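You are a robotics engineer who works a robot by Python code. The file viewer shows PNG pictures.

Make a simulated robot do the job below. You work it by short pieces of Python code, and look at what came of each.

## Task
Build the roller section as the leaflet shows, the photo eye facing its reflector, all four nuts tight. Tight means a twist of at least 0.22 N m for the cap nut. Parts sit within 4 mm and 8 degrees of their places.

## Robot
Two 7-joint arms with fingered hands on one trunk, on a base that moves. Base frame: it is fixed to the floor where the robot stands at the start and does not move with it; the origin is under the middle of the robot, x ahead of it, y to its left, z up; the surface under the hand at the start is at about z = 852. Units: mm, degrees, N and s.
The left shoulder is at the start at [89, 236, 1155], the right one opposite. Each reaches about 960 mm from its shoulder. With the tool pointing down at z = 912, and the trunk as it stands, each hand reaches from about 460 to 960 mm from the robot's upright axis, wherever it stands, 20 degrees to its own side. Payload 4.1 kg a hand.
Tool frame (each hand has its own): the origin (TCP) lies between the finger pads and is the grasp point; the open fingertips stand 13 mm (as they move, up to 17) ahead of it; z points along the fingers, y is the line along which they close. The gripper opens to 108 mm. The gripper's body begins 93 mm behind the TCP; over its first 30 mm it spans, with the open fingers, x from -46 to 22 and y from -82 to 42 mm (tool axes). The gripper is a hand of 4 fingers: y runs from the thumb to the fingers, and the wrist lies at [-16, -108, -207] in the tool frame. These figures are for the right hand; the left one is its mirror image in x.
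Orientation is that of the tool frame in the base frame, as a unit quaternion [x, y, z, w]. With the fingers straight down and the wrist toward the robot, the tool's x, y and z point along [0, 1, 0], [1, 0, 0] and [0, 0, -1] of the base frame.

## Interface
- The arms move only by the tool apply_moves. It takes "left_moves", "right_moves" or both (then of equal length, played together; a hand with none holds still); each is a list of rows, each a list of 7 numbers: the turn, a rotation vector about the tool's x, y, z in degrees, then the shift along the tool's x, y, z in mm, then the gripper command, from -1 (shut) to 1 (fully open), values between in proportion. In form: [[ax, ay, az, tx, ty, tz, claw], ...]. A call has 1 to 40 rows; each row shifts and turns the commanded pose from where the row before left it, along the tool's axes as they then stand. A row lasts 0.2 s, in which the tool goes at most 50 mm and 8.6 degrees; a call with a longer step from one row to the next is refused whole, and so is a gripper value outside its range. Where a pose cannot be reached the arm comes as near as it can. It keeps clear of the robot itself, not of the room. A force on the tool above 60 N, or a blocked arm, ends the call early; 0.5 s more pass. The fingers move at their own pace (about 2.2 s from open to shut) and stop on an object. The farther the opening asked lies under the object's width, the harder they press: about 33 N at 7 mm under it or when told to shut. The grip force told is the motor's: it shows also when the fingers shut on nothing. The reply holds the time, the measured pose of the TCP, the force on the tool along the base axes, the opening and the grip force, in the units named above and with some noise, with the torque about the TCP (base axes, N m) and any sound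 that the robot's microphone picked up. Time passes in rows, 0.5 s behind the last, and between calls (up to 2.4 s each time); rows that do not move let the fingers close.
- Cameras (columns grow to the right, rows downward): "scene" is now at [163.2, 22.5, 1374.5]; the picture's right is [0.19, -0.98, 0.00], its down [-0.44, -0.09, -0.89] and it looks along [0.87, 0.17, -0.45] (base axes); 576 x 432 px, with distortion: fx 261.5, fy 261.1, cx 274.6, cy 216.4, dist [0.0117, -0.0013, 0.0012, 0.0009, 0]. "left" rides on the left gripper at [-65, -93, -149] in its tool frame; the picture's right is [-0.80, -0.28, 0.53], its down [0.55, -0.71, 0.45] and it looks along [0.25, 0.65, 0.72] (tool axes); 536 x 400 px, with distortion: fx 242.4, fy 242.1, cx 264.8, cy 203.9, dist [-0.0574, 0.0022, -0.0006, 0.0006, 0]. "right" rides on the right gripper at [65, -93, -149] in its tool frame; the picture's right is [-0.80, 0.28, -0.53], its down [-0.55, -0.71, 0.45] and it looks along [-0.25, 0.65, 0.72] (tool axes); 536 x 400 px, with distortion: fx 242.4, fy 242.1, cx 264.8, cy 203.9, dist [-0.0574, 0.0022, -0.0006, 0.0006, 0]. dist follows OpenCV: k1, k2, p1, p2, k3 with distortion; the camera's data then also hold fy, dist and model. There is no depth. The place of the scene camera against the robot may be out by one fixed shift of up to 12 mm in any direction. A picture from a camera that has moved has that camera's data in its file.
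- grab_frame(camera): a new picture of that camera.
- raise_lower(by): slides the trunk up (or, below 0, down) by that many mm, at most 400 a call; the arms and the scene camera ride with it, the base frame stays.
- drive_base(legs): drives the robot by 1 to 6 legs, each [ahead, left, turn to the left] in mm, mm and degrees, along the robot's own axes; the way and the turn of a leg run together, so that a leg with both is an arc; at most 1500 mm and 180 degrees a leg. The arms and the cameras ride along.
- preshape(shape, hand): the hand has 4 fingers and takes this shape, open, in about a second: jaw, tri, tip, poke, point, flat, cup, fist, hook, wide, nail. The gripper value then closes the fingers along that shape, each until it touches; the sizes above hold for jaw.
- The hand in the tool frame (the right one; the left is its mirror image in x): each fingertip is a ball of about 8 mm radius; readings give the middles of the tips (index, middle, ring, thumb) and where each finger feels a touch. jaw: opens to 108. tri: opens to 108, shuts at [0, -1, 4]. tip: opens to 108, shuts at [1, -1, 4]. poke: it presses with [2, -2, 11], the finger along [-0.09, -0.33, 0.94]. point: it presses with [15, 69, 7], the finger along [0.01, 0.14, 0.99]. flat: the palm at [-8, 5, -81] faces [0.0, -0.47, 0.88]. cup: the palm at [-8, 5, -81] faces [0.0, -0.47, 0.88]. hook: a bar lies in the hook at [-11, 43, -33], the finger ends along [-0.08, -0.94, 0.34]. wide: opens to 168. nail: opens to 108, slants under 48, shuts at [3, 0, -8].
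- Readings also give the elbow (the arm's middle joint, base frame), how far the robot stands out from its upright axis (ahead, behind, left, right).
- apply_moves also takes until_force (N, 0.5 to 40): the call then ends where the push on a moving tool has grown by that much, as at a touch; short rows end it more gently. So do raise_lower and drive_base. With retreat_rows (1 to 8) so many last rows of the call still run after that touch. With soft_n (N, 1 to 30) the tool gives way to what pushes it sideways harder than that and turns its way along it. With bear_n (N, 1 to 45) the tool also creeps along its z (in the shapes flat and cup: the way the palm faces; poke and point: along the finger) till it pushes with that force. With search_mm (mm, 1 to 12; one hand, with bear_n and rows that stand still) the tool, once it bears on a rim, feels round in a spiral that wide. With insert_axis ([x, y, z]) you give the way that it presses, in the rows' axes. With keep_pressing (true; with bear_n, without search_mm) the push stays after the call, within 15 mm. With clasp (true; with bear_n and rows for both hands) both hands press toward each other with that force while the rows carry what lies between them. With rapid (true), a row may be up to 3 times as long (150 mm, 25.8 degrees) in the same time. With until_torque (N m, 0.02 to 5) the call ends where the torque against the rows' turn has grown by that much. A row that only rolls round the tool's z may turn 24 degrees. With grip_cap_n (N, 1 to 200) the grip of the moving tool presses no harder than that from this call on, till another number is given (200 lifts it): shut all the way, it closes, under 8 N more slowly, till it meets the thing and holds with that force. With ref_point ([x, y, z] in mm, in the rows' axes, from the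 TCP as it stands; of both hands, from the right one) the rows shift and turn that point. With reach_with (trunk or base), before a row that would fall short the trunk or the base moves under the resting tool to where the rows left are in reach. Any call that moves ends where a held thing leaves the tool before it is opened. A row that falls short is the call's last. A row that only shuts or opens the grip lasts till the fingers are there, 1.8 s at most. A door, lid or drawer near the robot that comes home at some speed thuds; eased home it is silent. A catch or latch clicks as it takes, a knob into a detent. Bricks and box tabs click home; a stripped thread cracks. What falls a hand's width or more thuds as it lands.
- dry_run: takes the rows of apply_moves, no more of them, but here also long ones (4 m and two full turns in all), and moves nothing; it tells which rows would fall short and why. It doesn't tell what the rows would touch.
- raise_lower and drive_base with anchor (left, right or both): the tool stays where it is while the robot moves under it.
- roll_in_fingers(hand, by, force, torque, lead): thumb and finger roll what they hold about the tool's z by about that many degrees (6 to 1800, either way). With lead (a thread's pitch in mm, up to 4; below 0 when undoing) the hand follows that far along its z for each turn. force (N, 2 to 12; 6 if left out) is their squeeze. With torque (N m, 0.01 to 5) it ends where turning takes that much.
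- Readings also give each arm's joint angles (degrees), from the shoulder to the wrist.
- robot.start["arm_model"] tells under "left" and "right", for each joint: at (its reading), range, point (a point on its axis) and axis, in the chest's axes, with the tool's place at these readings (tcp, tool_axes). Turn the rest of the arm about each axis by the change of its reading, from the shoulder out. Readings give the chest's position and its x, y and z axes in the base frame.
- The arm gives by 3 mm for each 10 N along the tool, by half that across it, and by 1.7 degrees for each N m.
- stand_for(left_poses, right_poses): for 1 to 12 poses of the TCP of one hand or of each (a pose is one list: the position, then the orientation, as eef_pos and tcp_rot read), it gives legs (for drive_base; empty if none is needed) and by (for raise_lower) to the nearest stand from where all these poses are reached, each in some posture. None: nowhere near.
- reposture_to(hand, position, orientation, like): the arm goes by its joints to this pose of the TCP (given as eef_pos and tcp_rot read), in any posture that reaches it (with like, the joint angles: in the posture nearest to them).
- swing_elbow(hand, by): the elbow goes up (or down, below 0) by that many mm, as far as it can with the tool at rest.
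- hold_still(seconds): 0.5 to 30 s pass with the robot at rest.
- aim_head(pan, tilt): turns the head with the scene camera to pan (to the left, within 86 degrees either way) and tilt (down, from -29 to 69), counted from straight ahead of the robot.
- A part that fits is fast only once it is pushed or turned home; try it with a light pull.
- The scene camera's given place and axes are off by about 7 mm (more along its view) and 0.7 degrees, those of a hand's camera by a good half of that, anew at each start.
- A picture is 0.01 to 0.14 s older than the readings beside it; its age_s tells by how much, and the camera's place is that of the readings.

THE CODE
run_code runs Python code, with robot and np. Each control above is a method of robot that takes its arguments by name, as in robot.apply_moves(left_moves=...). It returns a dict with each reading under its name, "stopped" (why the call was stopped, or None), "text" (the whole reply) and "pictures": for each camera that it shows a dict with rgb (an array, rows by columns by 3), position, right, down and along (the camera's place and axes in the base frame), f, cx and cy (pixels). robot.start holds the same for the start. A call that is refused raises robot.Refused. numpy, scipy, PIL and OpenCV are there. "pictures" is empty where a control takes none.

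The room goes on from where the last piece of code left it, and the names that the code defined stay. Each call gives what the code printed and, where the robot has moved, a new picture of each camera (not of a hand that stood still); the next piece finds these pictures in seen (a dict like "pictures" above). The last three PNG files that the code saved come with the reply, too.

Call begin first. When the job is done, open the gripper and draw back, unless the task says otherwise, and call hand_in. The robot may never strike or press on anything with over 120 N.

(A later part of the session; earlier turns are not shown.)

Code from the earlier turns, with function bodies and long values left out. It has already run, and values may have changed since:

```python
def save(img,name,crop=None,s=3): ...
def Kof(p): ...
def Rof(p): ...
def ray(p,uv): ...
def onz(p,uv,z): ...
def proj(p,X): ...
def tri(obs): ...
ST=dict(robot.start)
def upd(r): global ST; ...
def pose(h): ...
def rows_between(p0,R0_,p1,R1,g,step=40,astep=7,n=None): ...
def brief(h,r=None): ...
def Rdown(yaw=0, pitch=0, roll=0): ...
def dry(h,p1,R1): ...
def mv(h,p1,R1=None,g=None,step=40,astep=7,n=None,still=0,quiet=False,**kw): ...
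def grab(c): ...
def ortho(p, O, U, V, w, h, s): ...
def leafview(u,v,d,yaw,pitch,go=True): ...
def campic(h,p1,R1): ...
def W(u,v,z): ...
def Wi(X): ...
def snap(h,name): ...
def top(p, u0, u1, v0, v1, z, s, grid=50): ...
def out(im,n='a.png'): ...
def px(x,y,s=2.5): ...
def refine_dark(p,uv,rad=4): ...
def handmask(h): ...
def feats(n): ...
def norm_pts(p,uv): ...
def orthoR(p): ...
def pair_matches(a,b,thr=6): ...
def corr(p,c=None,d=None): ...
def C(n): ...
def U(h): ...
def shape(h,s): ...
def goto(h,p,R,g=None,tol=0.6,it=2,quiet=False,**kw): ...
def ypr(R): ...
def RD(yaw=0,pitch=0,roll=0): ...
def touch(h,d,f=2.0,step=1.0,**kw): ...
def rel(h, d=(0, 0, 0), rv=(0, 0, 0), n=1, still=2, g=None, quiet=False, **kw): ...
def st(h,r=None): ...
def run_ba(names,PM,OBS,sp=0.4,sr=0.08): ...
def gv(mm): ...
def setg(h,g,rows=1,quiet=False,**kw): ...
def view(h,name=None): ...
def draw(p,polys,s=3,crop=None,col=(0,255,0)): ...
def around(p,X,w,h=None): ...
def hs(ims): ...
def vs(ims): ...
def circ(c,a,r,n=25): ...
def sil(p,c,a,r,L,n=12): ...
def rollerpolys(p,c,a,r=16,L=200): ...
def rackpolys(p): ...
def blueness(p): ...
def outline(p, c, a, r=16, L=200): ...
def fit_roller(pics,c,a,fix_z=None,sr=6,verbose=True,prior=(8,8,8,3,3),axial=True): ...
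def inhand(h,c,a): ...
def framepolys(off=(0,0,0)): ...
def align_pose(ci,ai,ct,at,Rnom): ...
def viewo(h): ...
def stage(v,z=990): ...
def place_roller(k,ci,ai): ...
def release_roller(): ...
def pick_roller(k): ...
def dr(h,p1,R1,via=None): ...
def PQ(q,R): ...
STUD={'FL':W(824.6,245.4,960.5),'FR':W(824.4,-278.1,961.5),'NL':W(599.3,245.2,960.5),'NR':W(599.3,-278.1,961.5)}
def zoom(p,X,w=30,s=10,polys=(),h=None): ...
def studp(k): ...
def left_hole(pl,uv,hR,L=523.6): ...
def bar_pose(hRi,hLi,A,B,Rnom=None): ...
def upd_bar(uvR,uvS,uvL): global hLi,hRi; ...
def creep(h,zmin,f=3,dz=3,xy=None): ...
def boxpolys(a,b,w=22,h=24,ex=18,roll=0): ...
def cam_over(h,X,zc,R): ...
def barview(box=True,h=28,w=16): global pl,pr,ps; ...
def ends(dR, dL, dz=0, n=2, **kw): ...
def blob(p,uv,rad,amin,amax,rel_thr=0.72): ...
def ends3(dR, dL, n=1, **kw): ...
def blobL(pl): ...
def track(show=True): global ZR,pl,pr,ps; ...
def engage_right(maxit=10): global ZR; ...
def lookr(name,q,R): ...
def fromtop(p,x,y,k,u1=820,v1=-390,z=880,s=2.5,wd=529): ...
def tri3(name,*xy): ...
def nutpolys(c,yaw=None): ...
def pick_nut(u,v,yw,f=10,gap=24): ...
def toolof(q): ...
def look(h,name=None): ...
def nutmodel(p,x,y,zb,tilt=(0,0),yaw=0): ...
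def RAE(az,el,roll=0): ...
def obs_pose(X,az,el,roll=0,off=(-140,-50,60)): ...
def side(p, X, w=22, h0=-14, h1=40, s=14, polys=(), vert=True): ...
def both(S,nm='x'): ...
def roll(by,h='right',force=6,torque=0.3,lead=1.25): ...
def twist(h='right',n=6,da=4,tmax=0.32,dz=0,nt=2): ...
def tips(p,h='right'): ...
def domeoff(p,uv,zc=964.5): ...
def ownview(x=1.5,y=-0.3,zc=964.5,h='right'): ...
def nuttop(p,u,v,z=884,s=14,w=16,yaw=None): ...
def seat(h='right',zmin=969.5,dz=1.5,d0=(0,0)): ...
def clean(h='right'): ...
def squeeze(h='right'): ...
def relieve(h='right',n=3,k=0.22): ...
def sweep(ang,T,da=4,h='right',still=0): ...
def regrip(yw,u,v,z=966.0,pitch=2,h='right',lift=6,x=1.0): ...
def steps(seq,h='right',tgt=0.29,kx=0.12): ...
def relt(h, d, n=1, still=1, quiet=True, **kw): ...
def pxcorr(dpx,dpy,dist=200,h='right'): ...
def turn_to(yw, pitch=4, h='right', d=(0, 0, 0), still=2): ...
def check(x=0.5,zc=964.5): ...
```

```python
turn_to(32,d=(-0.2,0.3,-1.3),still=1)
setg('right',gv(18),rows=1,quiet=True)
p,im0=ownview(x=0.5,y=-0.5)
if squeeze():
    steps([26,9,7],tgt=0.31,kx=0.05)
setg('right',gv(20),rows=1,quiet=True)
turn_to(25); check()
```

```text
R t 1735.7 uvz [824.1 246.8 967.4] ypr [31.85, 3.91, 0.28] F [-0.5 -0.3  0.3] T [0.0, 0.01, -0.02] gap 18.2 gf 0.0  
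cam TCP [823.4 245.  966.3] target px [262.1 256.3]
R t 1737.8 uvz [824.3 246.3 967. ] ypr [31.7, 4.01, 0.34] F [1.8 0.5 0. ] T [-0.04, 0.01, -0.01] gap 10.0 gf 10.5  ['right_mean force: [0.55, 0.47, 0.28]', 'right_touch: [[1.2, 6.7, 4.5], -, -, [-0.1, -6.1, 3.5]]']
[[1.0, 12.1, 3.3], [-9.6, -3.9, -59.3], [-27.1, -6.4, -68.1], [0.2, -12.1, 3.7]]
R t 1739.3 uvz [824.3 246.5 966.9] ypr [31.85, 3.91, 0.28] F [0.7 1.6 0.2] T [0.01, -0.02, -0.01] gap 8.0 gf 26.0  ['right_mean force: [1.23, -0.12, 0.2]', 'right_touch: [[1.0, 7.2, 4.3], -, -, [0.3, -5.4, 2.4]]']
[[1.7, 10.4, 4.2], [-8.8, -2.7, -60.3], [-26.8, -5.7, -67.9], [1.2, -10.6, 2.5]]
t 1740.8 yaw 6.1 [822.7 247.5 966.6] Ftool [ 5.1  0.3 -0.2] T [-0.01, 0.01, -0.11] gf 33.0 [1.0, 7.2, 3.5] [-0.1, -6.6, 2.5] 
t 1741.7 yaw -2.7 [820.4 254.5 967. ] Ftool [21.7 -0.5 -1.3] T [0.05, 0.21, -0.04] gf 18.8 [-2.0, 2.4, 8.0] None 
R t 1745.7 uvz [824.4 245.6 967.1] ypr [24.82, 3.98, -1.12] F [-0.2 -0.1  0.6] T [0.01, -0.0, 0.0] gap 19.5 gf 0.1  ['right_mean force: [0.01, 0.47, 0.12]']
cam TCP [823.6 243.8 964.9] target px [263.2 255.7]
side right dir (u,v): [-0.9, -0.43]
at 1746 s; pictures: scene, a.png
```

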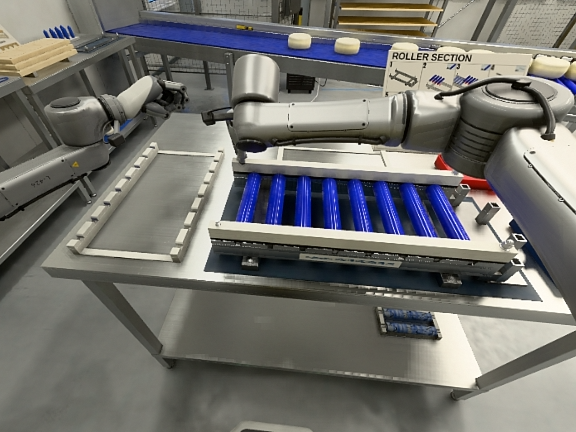

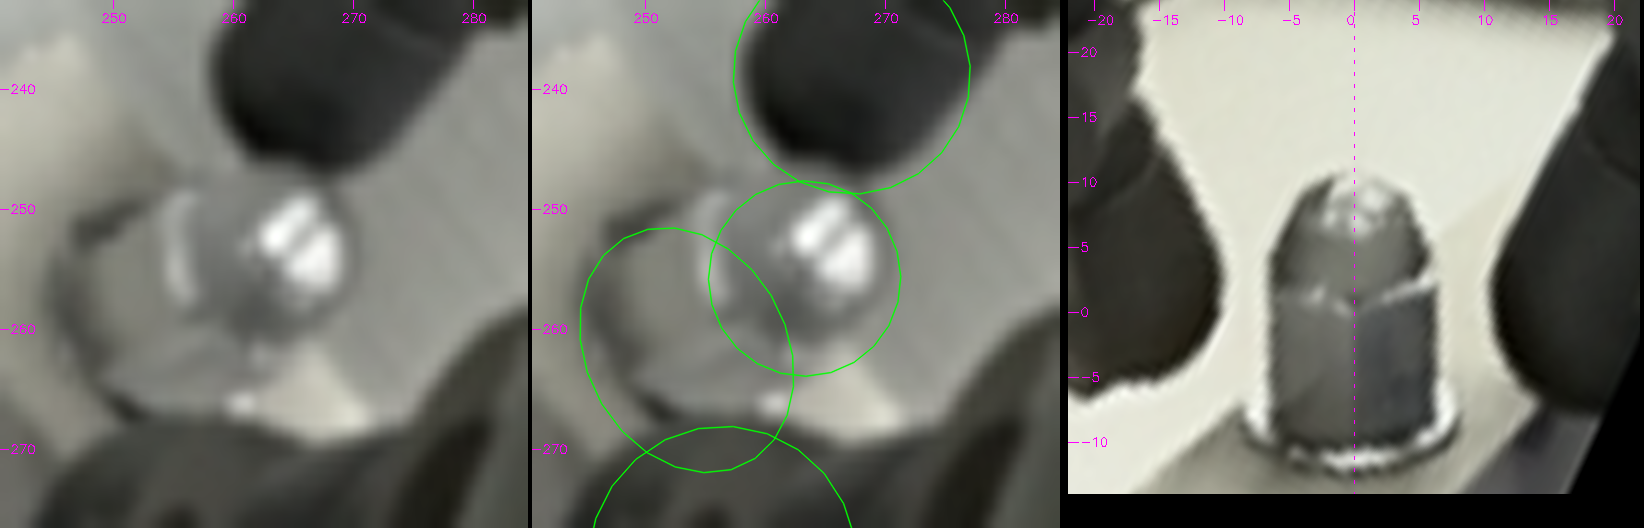

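```python
rel('right',(0,0,60),n=5,still=0,quiet=True)
mv('right',W(780,-100,1040),RD(16),step=35,astep=5,quiet=True)
u,v,yw=668.8,-545.0,16
R=RD(yw,0,0); P=W(u,v,0)-R.apply([0.5,-0.5,0])
setg('right',gv(21),rows=1,quiet=True)
mv('right',P+[0,0,1020],R,step=30,still=2,quiet=True)
r=mv('right',P+[0,0,955],R,step=10,astep=3,still=3,quiet=True); st('right',r); print(ST['right_joint angles'],Wi(ST['right_elbow']))
r=mv('right',P+[0,0,910],R,step=4,still=3,until_force=2,quiet=True); st('right',r)
p,im=ownview(x=0.5,y=-0.5,zc=885.5)
out(im,'a.png')
```

```text
R t 1756.6 uvz [ 668.7 -544.9  957.4] ypr [15.8, -0.03, 0.25] F [-1.2  0.2  1. ] T [0.02, -0.0, 0.03] gap 19.5 gf 0.2  ['right_mean force: [0.05, 0.22, -0.26]']
[59.6, 107.3, -73.5, 95.5, 120.4, -39.7, -22.6] [ 247.9 -499.5 1259.4]
R t 1759.8 uvz [ 671.8 -546.8  909.6] ypr [16.31, 0.25, -0.39] F [ 0.6 -0.9 -0.4] T [0.01, 0.01, 0.03] gap 19.5 gf 0.0  ['right_mean force: [0.27, -0.29, 0.18]']
cam TCP [ 670.6 -546.4  909.8] target px [247.5 264.4]
at 1760 s; pictures: scene, right, a.png
```

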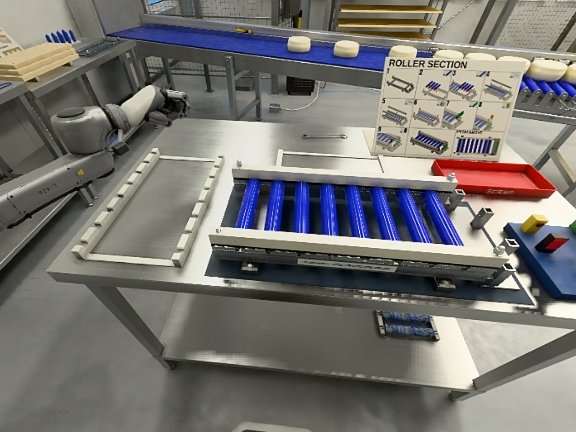

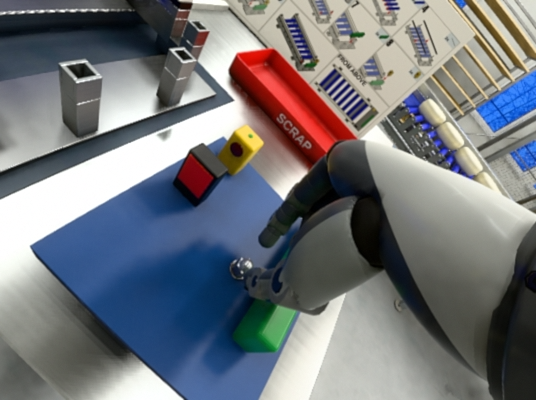

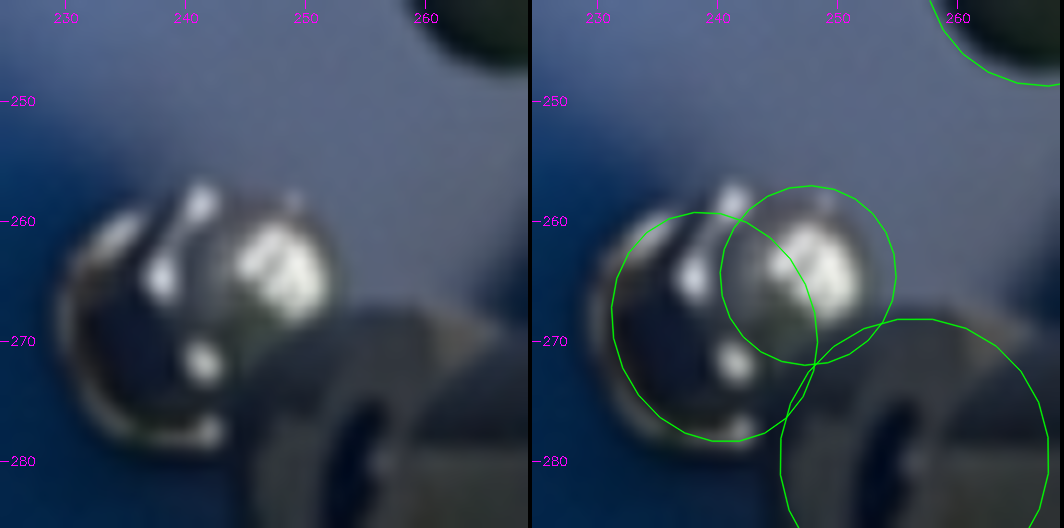

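```python
out(hs([nuttop(p,669,-545,yaw=37),top(p,600,720,-620,-520,912,4,grid=10)]),'a.png')
relt('right',(0,0,70),n=5,still=0)
dr('right',W(669,-545,887),RD(160),via=W(669,-545,980))
dr('right',W(669,-545,887),RD(-20),via=W(669,-545,980))
```

```text
right [ 669. -545.  887.] right hand would fall short: row 14, 15 (row 14: joint 6 at its end (1 is at the shoulder); short by 1.0 mm and 7.0 degrees; another posture of the arm reaches the last pose; with reach_with the robot looks for a place from which the rows are in reach)
right [ 669. -545.  887.] every row is in reach
at 1761 s; pictures: scene, right, a.png
```

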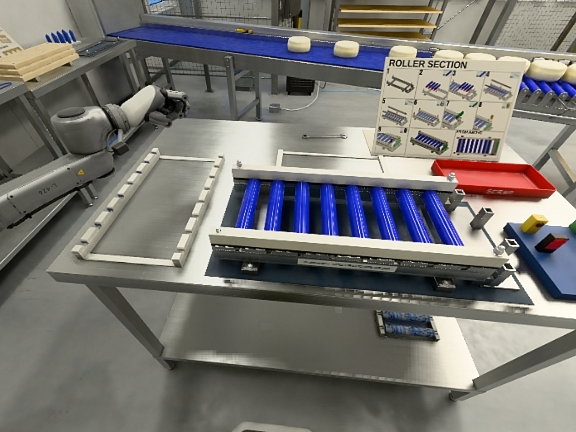

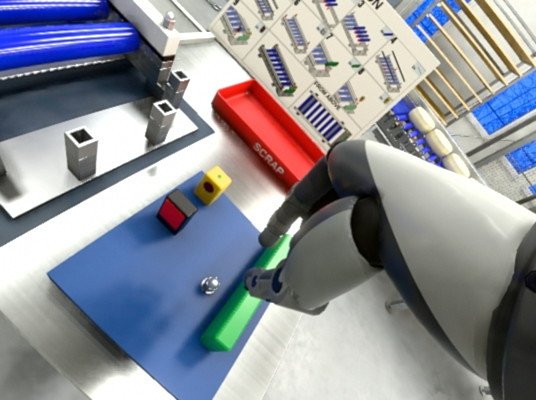

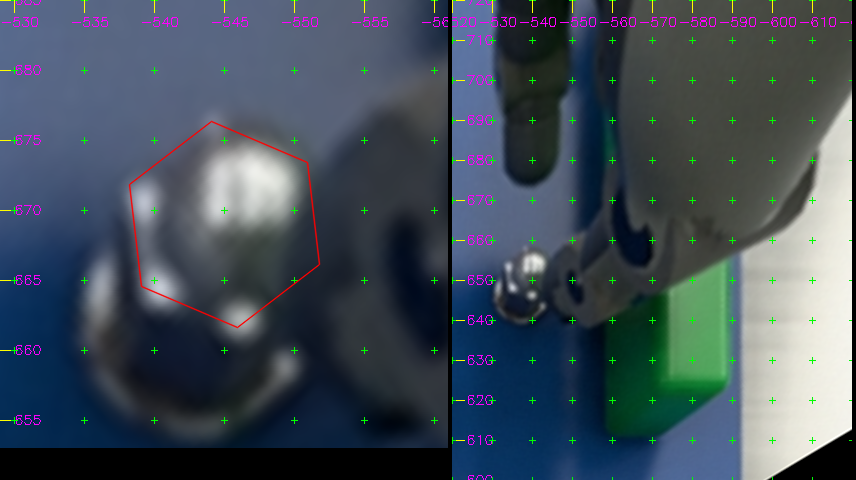

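```python
u,v,yw=669.0,-545.3,-13
R=RD(yw); P=W(u,v,0)-R.apply([0.5,-0.5,0])
r=mv('right',P+[0,0,950],R,step=10,astep=4,still=3,quiet=True)
r=mv('right',P+[0,0,910],R,step=4,still=3,until_force=2,quiet=True); st('right',r)
p,im=ownview(x=0.5,y=-0.5,zc=885.5)
out(im,'a.png')
```

```text
R t 1766.4 uvz [ 668.7 -544.9  911.7] ypr [-13.32, 0.33, -0.15] F [-0.1 -0.5  0.8] T [0.0, 0.02, 0.02] gap 19.5 gf 0.0  ['right_mean force: [0.18, 0.15, -0.13]']
cam TCP [ 668.1 -545.3  910. ] target px [247.4 264.5]
at 1766 s; pictures: scene, right, a.png
```

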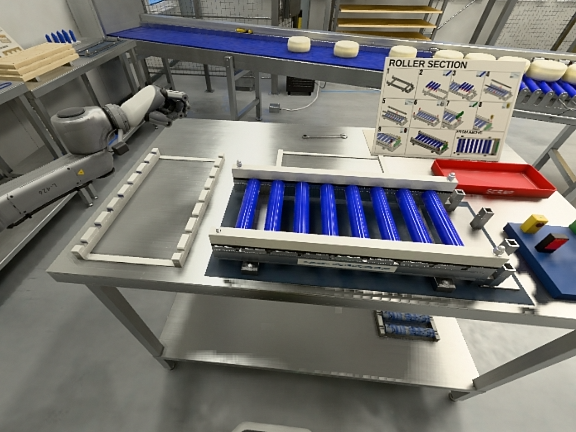

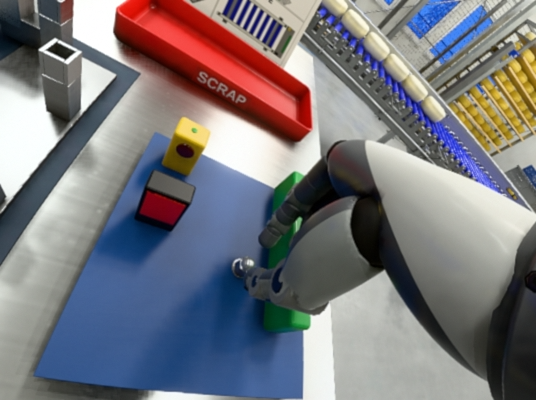

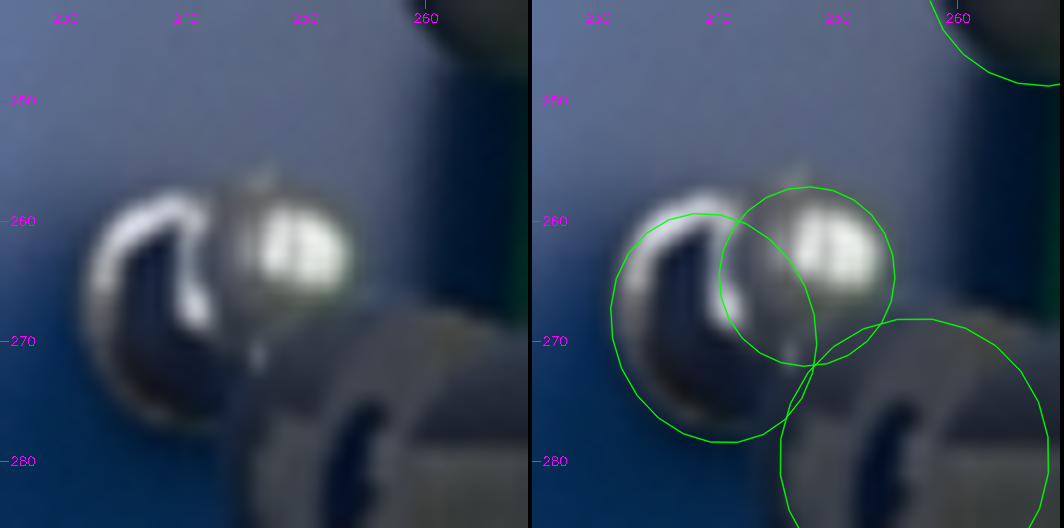

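```python
relt('right',(0.3,0.8,-2),n=2)
r=relt('right',(0,0,-20.8),n=14,still=2,until_force=1.5,quiet=False)
p,im=ownview(x=0.5,y=-0.5,zc=885.5)
out(im,'a.png')
```

```text
R t 1770.6 uvz [ 669.7 -546.6  887. ] ypr [-13.32, 0.33, -0.15] F [-0.4  0.5  0.3] T [0.0, -0.04, -0.03] gap 19.5 gf 0.0  ['right_mean force: [0.41, 0.15, 0.04]']
cam TCP [ 669.  -546.2  886.2] target px [262.9 256. ]
at 1771 s; pictures: scene, right, a.png
```

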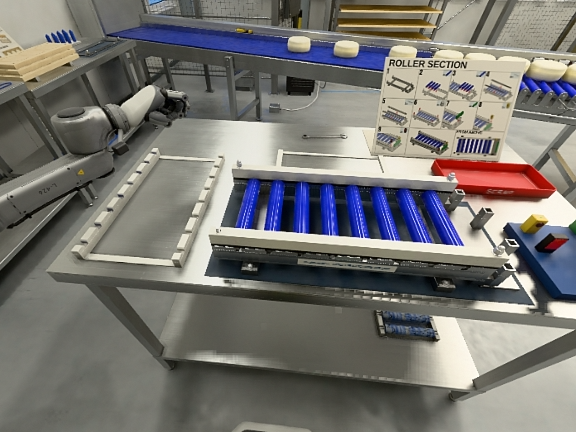

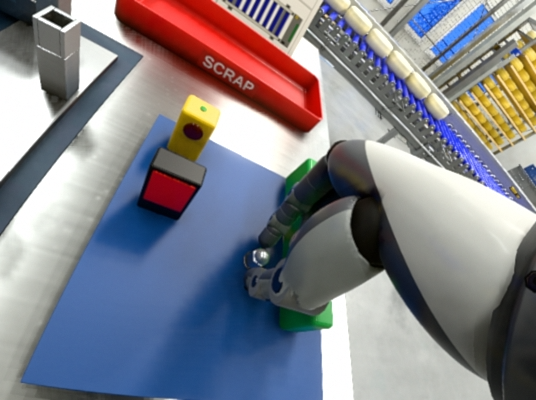

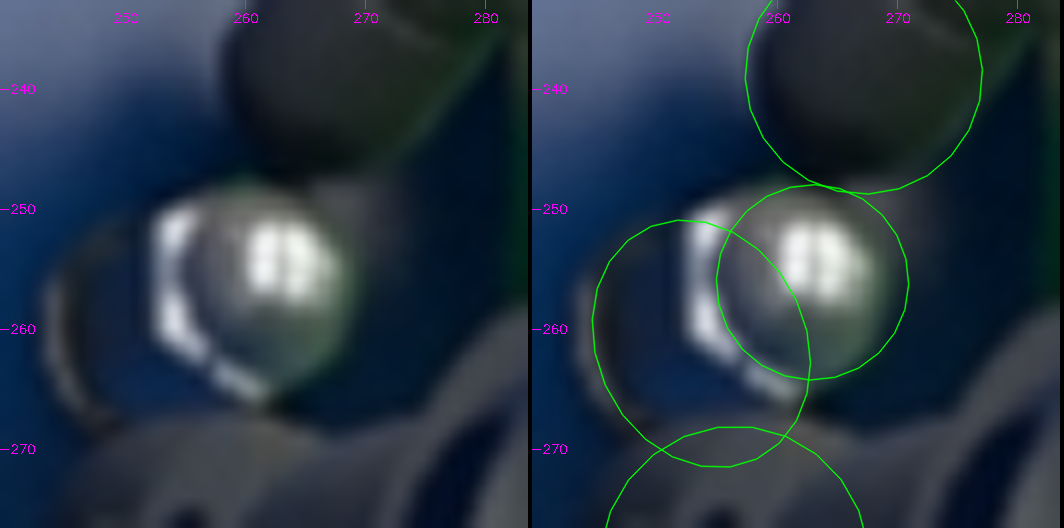

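```python
relt('right',(0.8,0,-0.3))
r=setg('right',-1,rows=5,grip_cap_n=10)
r=rel('right',(0,0,14),n=4,still=1)
mv('right',W(670,-540,1030),None,step=18,quiet=True); st('right')
S=STUD['NL']
PL,RL=obs_pose(S,-48,38); PL=PL+W(0,22,0); print(Wi(PL),Wi(PL+RL.apply([-65,-93,-149])),Wi(PL+RL.apply([16,-108,-207])))
dr('left',PL,RL,via=PL+[0,0,40])
```

```text
R t 1773.5 uvz [ 670.5 -544.7  886.2] ypr [-13.32, 0.33, -0.15] F [ 0.1  0.6 -0.5] T [-0.02, 0.0, -0.01] gap 9.8 gf 10.1  ['right_mean force: [-0.09, -0.01, 0.11]', 'right_touch: [[1.2, 6.0, 4.3], -, -, [0.2, -6.4, 3.3]]']
[[0.9, 11.3, 4.8], [-9.5, -1.9, -63.0], [-26.9, -4.6, -70.8], [0.2, -13.0, 2.9]]
R t 1775.0 uvz [ 669.1 -544.5  900.9] ypr [-13.32, 0.33, -0.15] F [-0.7 -0.1  0.4] T [0.02, -0.02, 0.02] gap 9.5 gf 10.3  ['right_touch: [[0.9, 6.7, 4.2], -, -, [0.1, -6.7, 2.7]]']
R t 1777.1 uvz [ 671.6 -539.7 1031.2] ypr [-13.32, 0.33, -0.15] F [-0.2  0.3 -0.1] T [-0.07, 0.03, 0.01] gap 10.5 gf 10.4  
[ 692.3  373.1 1036.8] [ 527.1  459.5 1055.3] [ 550.6  554.5 1079.2]
left [ 692.3  373.1 1036.8] every row is in reach
at 1777 s; pictures: scene, right
```

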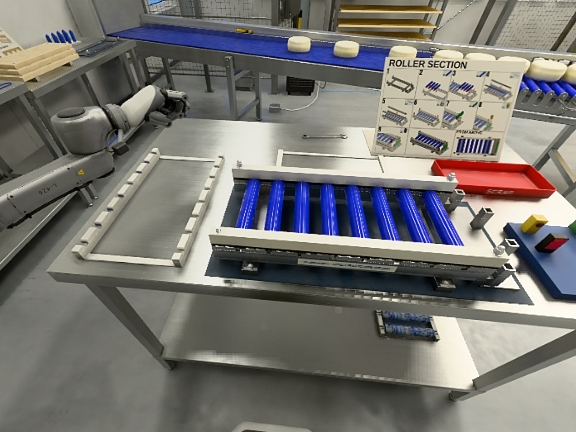

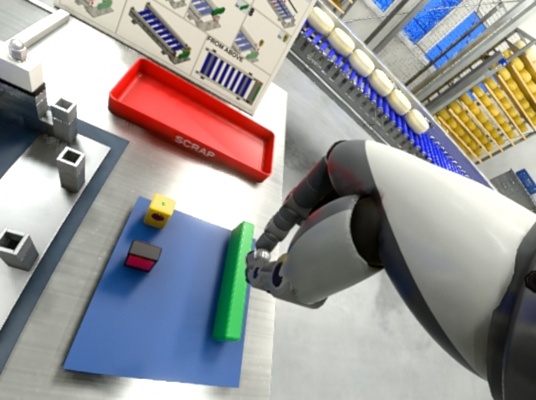

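```python
r=upd(robot.drive_base(legs=[[-50,30,0]])); print(r['stopped'],Wi([*ST['robot x, y, heading'][:2],0]),U('left'),U('right'))
r=mv('left',PL+[0,0,50],RL,step=25,astep=5,still=1,quiet=True); print(Wi(ST['left_elbow']))
r=mv('left',PL,RL,step=15,still=1,quiet=True); st('left',r); print(Wi(ST['left_elbow']),ST['left_joint angles'])
R=RD(20); PR=W(599.7,245.2,0)-R.apply([0.5,-0.5,0])
mv('right',W(680,-100,1040),RD(15),step=35,astep=5,quiet=True); print(Wi(ST['right_elbow']))
mv('right',PR+[0,0,1025],R,step=30,astep=4,still=2,quiet=True); print(Wi(ST['right_elbow']))
r=mv('right',PR+[0,0,995],R,step=6,still=3,quiet=True); st('right',r)
print(ST['right_joint angles'],ST["right joints allow a turn about the tool's z of"],Wi(ST['right_elbow']))
l=look('left'); p=look('right'); print(Wi(p['t']))
out(hs([side(l,S,h1=44,s=12),side(p,S,h0=-24,h1=34,s=12)]),'a.png')
```

```text
None [ 75.7 134.9   0. ] [ 853.7  420.2 1034.6] [ 621.4 -511.  1029.7]
[ 265.2  729.3 1072.4]
L t 1783.2 uvz [ 692.   372.4 1036.7] ypr [-48.02, 51.91, 0.11] F [-0.2 -0.5  0.2] T [-0.01, 0.03, -0.01] gap 0.1 gf 0.1  
[ 258.3  722.3 1033.3] [20.3, 72.0, -28.9, 112.7, -14.9, 11.8, 86.4]
[ 372.6 -421.7 1216.2]
[ 548.2 -147.9 1204. ]
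R t 1792.6 uvz [600.8 242.6 994.4] ypr [19.71, -0.24, -0.27] F [-0.3 -1.   0.8] T [-0.03, 0.0, 0.03] gap 9.4 gf 10.0  ['right_mean force: [-0.36, 0.15, -0.26]', 'right_touch: [[0.6, 6.5, 3.5], -, -, [0.2, -7.5, 3.2]]']
[90.6, 29.7, -74.8, 124.1, 55.7, -88.9, 94.0] [90.0, -240.0] [ 549.2 -146.  1182.3]
[600.7 243.4 994.9]
side right dir (u,v): [-0.94, -0.33]
side right dir (u,v): [-0.29, -0.96]
at 1793 s; pictures: scene, right, left, a.png
```

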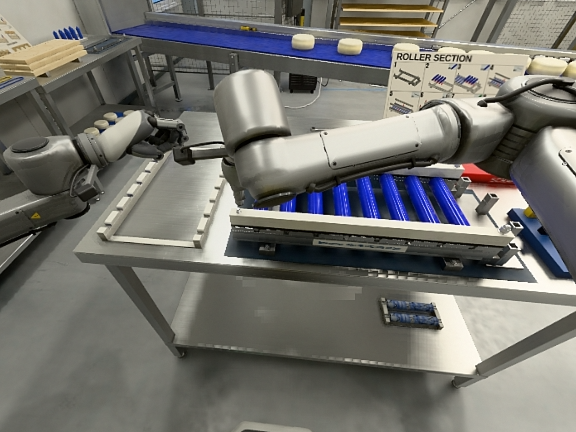

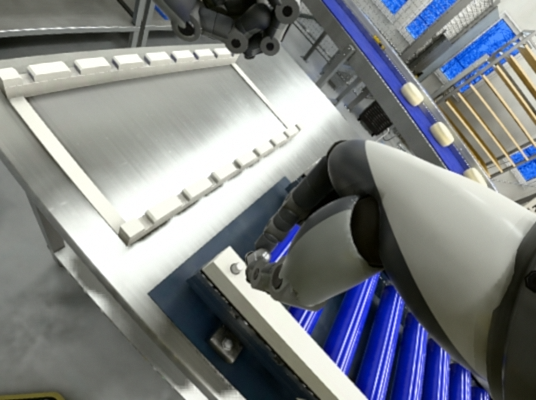

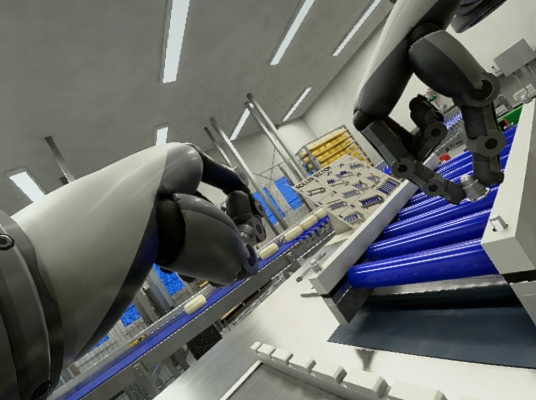

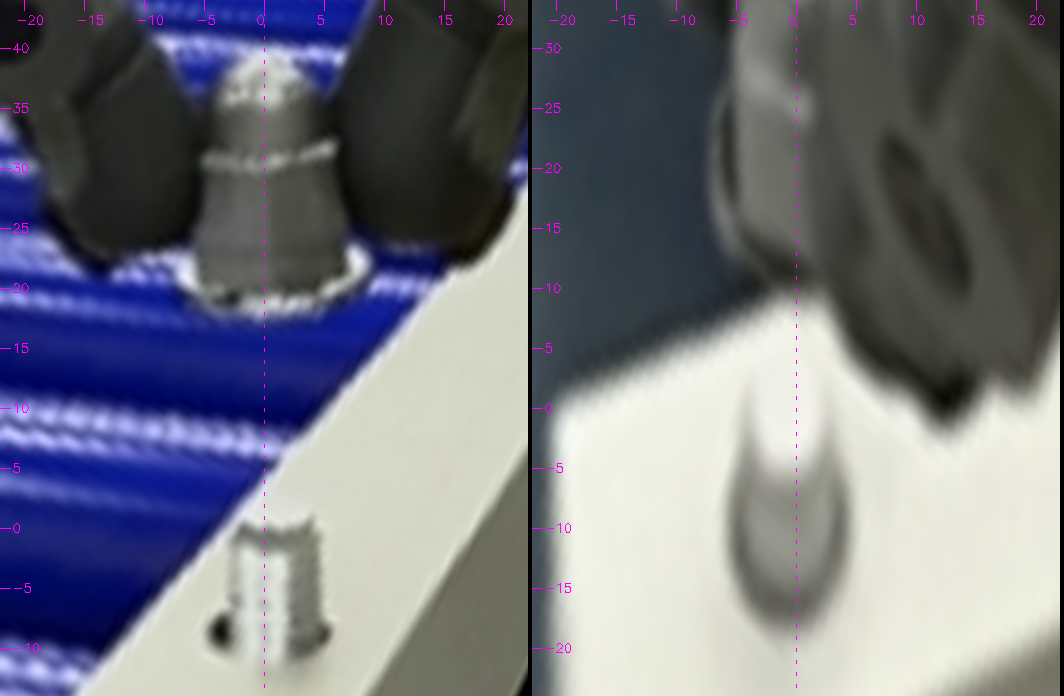

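```python
rel('right',(-0.85,2.0,-3),n=2,still=0,quiet=True)
rel('right',(0,0,-13),n=5,still=3)
l=look('left'); p=look('right'); print(Wi(p['t']))
out(hs([side(l,S,h1=34,s=13),side(p,S,h0=-24,h1=24,s=13)]),'a.png')
```

```text
R t 1795.6 uvz [600.1 243.4 977.5] ypr [19.71, -0.24, -0.27] F [-0.1  0.2  0.3] T [0.0, 0.0, 0.0] gap 9.2 gf 10.4  ['right_mean force: [0.11, -0.25, -0.26]', 'right_touch: [[1.7, 5.7, 3.5], -, -, [0.1, -6.7, 2.6]]']
[599.1 244.2 977.8]
side right dir (u,v): [-0.94, -0.33]
side right dir (u,v): [-0.29, -0.96]
at 1796 s; pictures: scene, right, a.png
```

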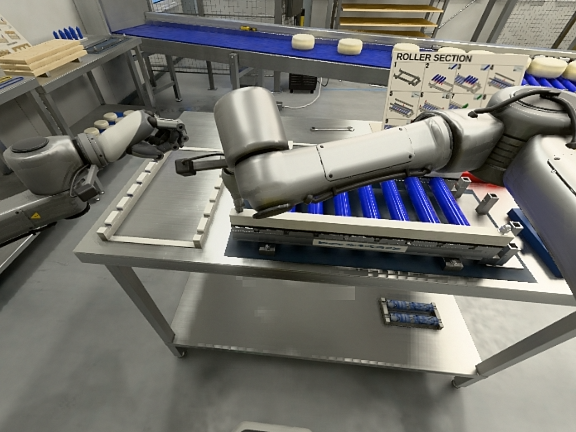

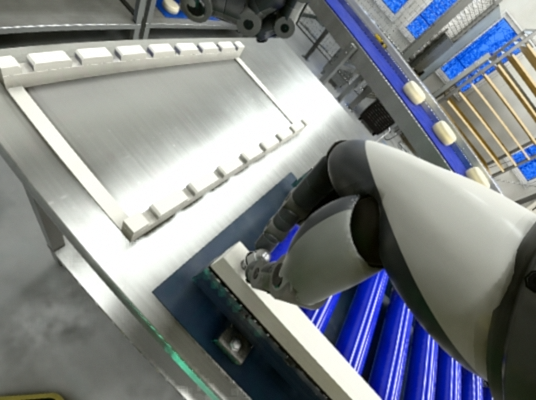

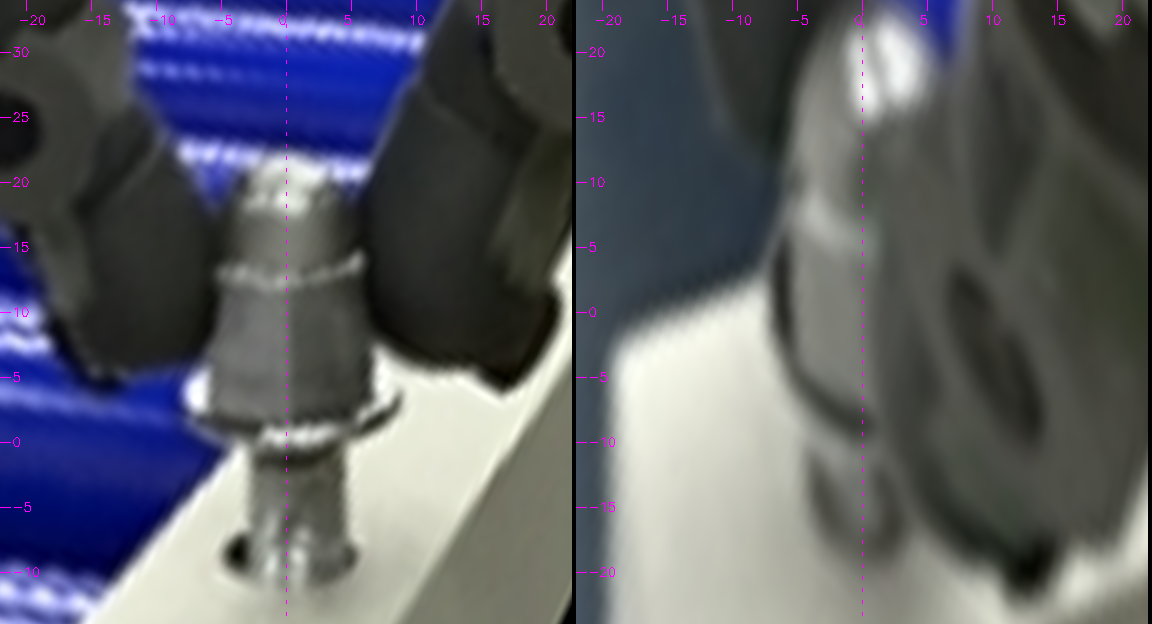

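```python
seat(d0=(-0.5,0.4),zmin=968,dz=1.4)
l=look('left'); p=look('right'); print(Wi(p['t']))
out(hs([side(l,S,h1=34,s=13),side(p,S,h0=-24,h1=24,s=13)]),'a.png')
```

```text
[600.5 245.2 976.8] [ 0.2  0.2 -0.1] | [599.4 244.5 976.3] [ 0.   0.6 -0.1] | [599.9 245.  975.4] [ 0.3 -0.  -0.1] | [599.5 245.5 972.9] [ 0.6  0.6 -0.2] | [599.5 245.7 971.3] [-0.3  0.8  1.3] | 
R t 1803.1 uvz [599.5 245.7 971.3] ypr [19.71, -0.2, -0.12] F [-0.4  1.4  0.1] T [0.01, -0.01, 0.0] gap 10.7 gf 10.0  ['right_mean force: [-0.43, 0.73, 1.33]', 'right_touch: [[1.7, 6.1, 4.4], -, -, [-0.5, -6.6, 3.9]]']
[599.  244.7 969.9]
side right dir (u,v): [-0.94, -0.33]
side right dir (u,v): [-0.29, -0.96]
at 1803 s; pictures: scene, right, a.png
```

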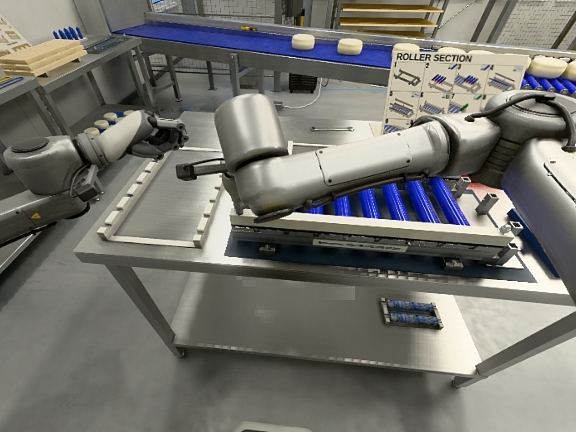

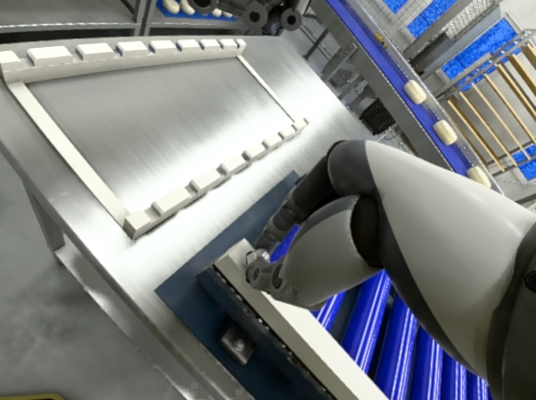

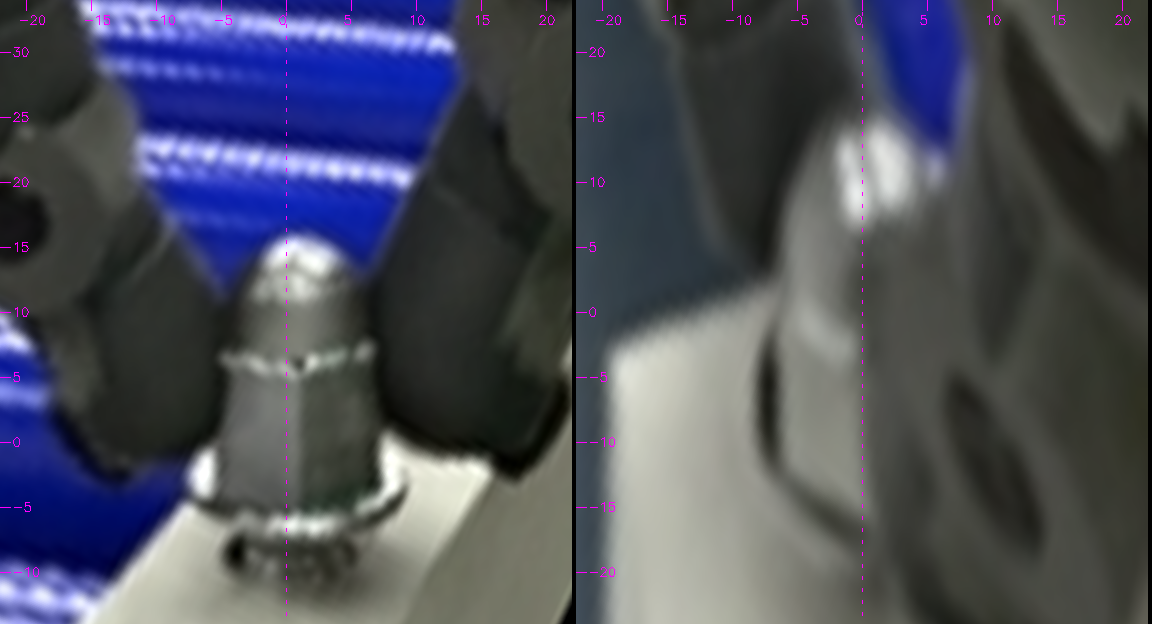

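```python
r=roll(720,force=7,torque=0.1,lead=1.1)
setg('right',gv(22),rows=1,quiet=True)
turn_to(20,pitch=0); check(zc=967)
```

```text
R t 1853.6 uvz [598.6 244.8 970.6] ypr [19.3, -0.26, 0.65] F [-1.  -0.1  0.1] T [-0.01, 0.02, -0.01] gap 17.0 gf 0.0  ['fingers rolled: 720.0', 'strokes: 5', 'right_mean force: [0.13, -0.4, 0.25]']
R t 1854.9 uvz [599.  244.6 970.7] ypr [20.37, 0.12, -0.2] F [ 0.1  0.1 -0.1] T [-0.01, 0.03, -0.02] gap 20.2 gf 0.0  ['right_mean force: [-0.38, 0.07, 0.14]']
cam TCP [597.5 245.4 969.7] target px [261.4 256.8]
side right dir (u,v): [-0.94, -0.33]
at 1855 s; pictures: scene, right, a.png
```

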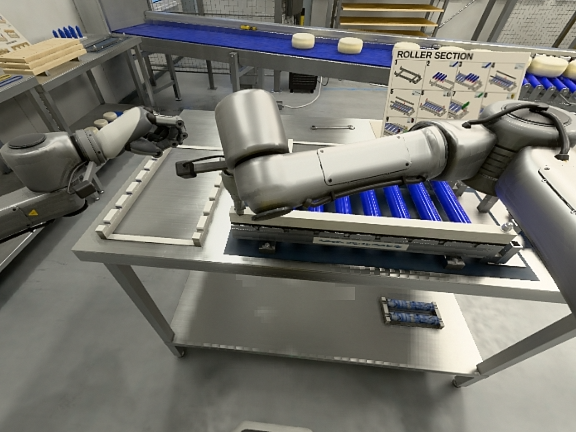

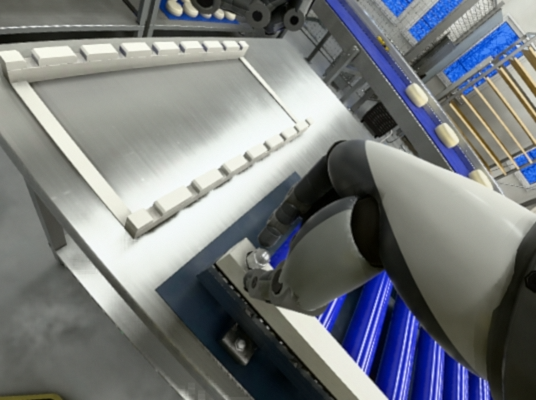

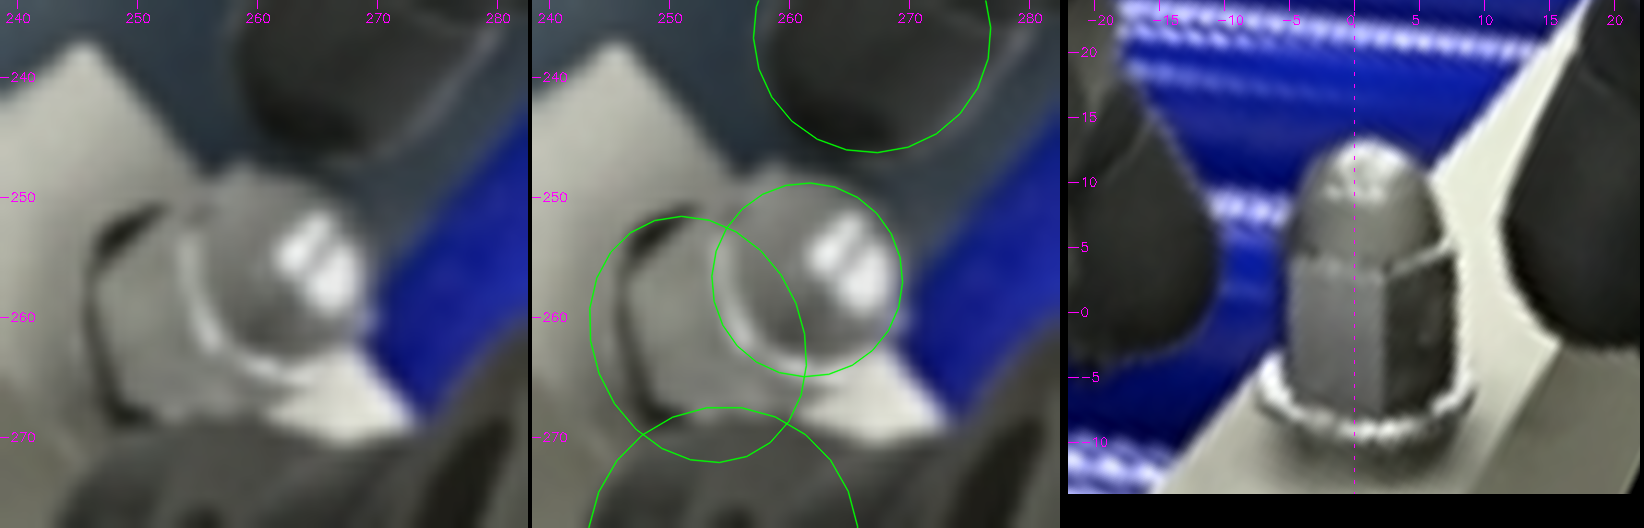

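```python
relt('right',(0,0,-1.0))
r=roll(720,force=8,torque=0.1,lead=1.1)
setg('right',gv(22),rows=1,quiet=True)
turn_to(20,pitch=4); check()
```

```text
R t 1918.5 uvz [600.8 245.1 968.1] ypr [18.94, 0.29, 0.18] F [-0.9  1.5  0.5] T [-0.01, -0.01, 0.01] gap 58.6 gf 0.1  ['fingers rolled: 720.0', 'strokes: 5', 'right_mean force: [0.06, -0.13, 0.1]']
R t 1920.9 uvz [600.6 245.4 967.9] ypr [20.31, 3.8, 0.11] F [ 0.2 -0.2  0. ] T [0.01, 0.01, -0.03] gap 20.3 gf 0.0  ['right_mean force: [0.07, 0.04, 0.03]']
cam TCP [599.8 246.  967.2] target px [261.5 256.7]
side right dir (u,v): [-0.94, -0.33]
at 1921 s; pictures: scene, right, a.png
```

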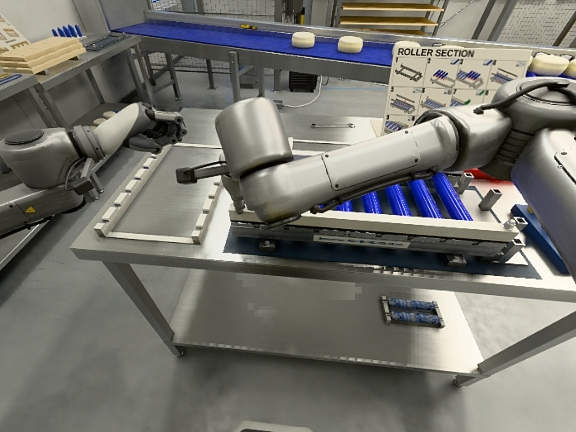

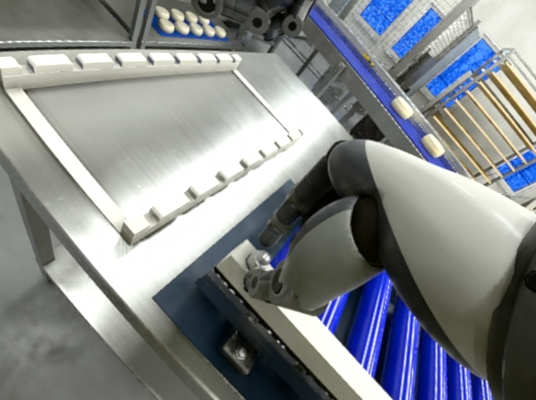

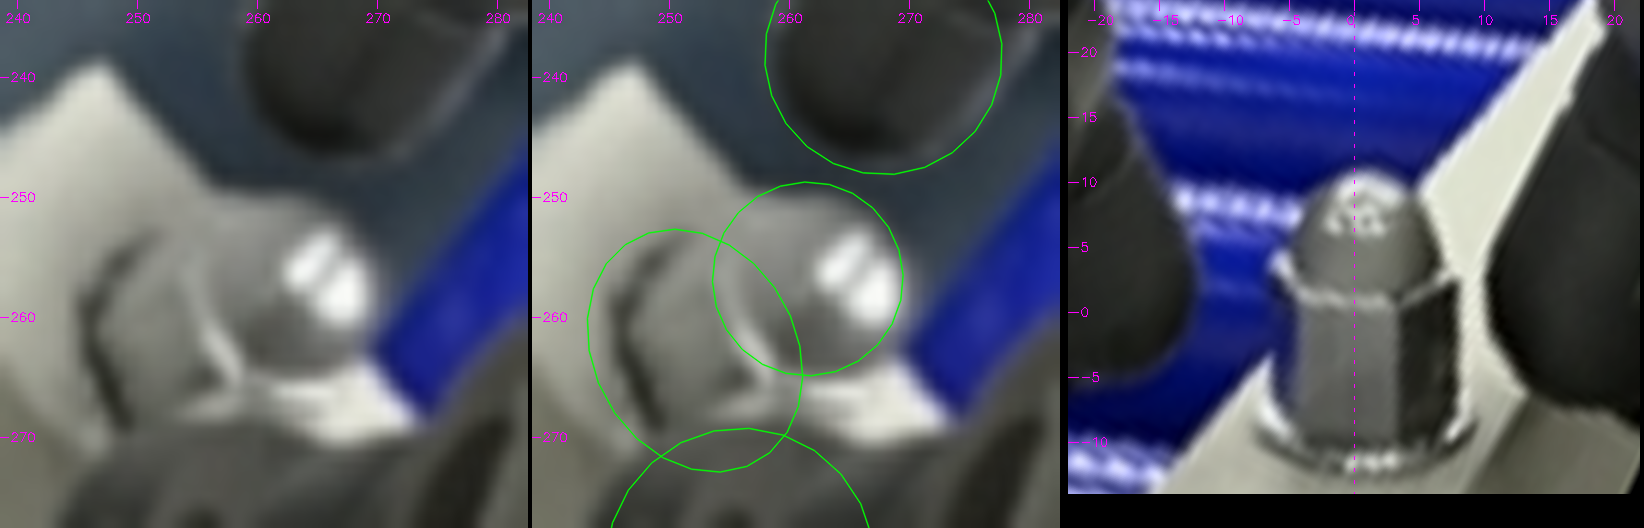

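```python
relt('right',(0.2,-1.4,-0.1))
setg('right',gv(17.5),rows=1,quiet=True)
turn_to(44,still=1)
if squeeze():
    steps([26,20,16,12],tgt=0.30,kx=0.05)
setg('right',gv(20),rows=1,quiet=True)
turn_to(20); check()
```

```text
R t 1923.4 uvz [597.1 245.5 967.8] ypr [43.97, 3.99, -0.35] F [ 0.   0.1 -0.2] T [-0.02, 0.02, 0.01] gap 15.6 gf 0.0  
R t 1925.1 uvz [598.9 245.9 967.1] ypr [43.71, 3.95, -0.23] F [-0.5 -0.5  0. ] T [0.0, 0.02, -0.04] gap 7.8 gf 9.8  ['right_mean force: [0.22, -0.32, 0.38]', 'right_touch: [[0.8, 6.7, 4.1], -, -, [0.3, -7.3, 3.2]]']
[[1.1, 11.7, 5.3], [-8.8, -3.2, -61.6], [-27.5, -5.6, -68.8], [0.0, -13.4, 3.2]]
R t 1926.6 uvz [598.6 245.5 967. ] ypr [43.71, 4.06, -0.19] F [-1.9 -1.8 -0.1] T [0.01, -0.01, -0.04] gap 6.0 gf 33.2  ['right_mean force: [-0.73, -1.42, -0.01]', 'right_touch: [[0.8, 7.1, 3.4], -, -, [0.1, -5.7, 2.5]]']
[[0.6, 11.5, 4.4], [-9.0, -2.4, -62.3], [-27.7, -3.3, -71.6], [1.0, -10.8, 3.3]]
t 1928.1 yaw 18.0 [598.5 245.5 966.8] Ftool [-0.1 -0.1  0.8] T [-0.0, -0.01, -0.11] gf 32.4 [1.0, 6.2, 4.1] [0.4, -6.2, 2.4] 
t 1929.4 yaw -2.1 [597.6 245.3 967.9] Ftool [1.9 2.2 0.6] T [-0.02, 0.02, -0.17] gf 32.9 [0.9, 7.1, 4.7] [0.7, -6.4, 3.0] 
t 1930.5 yaw -17.5 [597.7 245.4 967.7] Ftool [ 1.   1.1 -1.2] T [0.05, 0.02, -0.23] gf 33.5 [0.5, 7.5, 3.7] [1.7, -5.6, 2.9] 
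t 1931.4 yaw -29.8 [597.5 245.2 967.9] Ftool [-0.4 -2.2 -0.1] T [0.0, 0.03, -0.26] gf 32.9 [0.8, 7.1, 4.4] [2.6, -7.0, 2.8] 
R t 1935.4 uvz [598.1 245.5 967.8] ypr [19.8, 3.7, 0.06] F [-1.1 -0.  -0.1] T [-0.01, 0.03, 0.01] gap 22.7 gf 0.1  ['right_mean force: [0.11, 0.5, 0.0]']
cam TCP [597.3 244.5 964.7] target px [263.3 255.6]
side right dir (u,v): [-0.94, -0.33]
at 1935 s; pictures: scene, a.png
```

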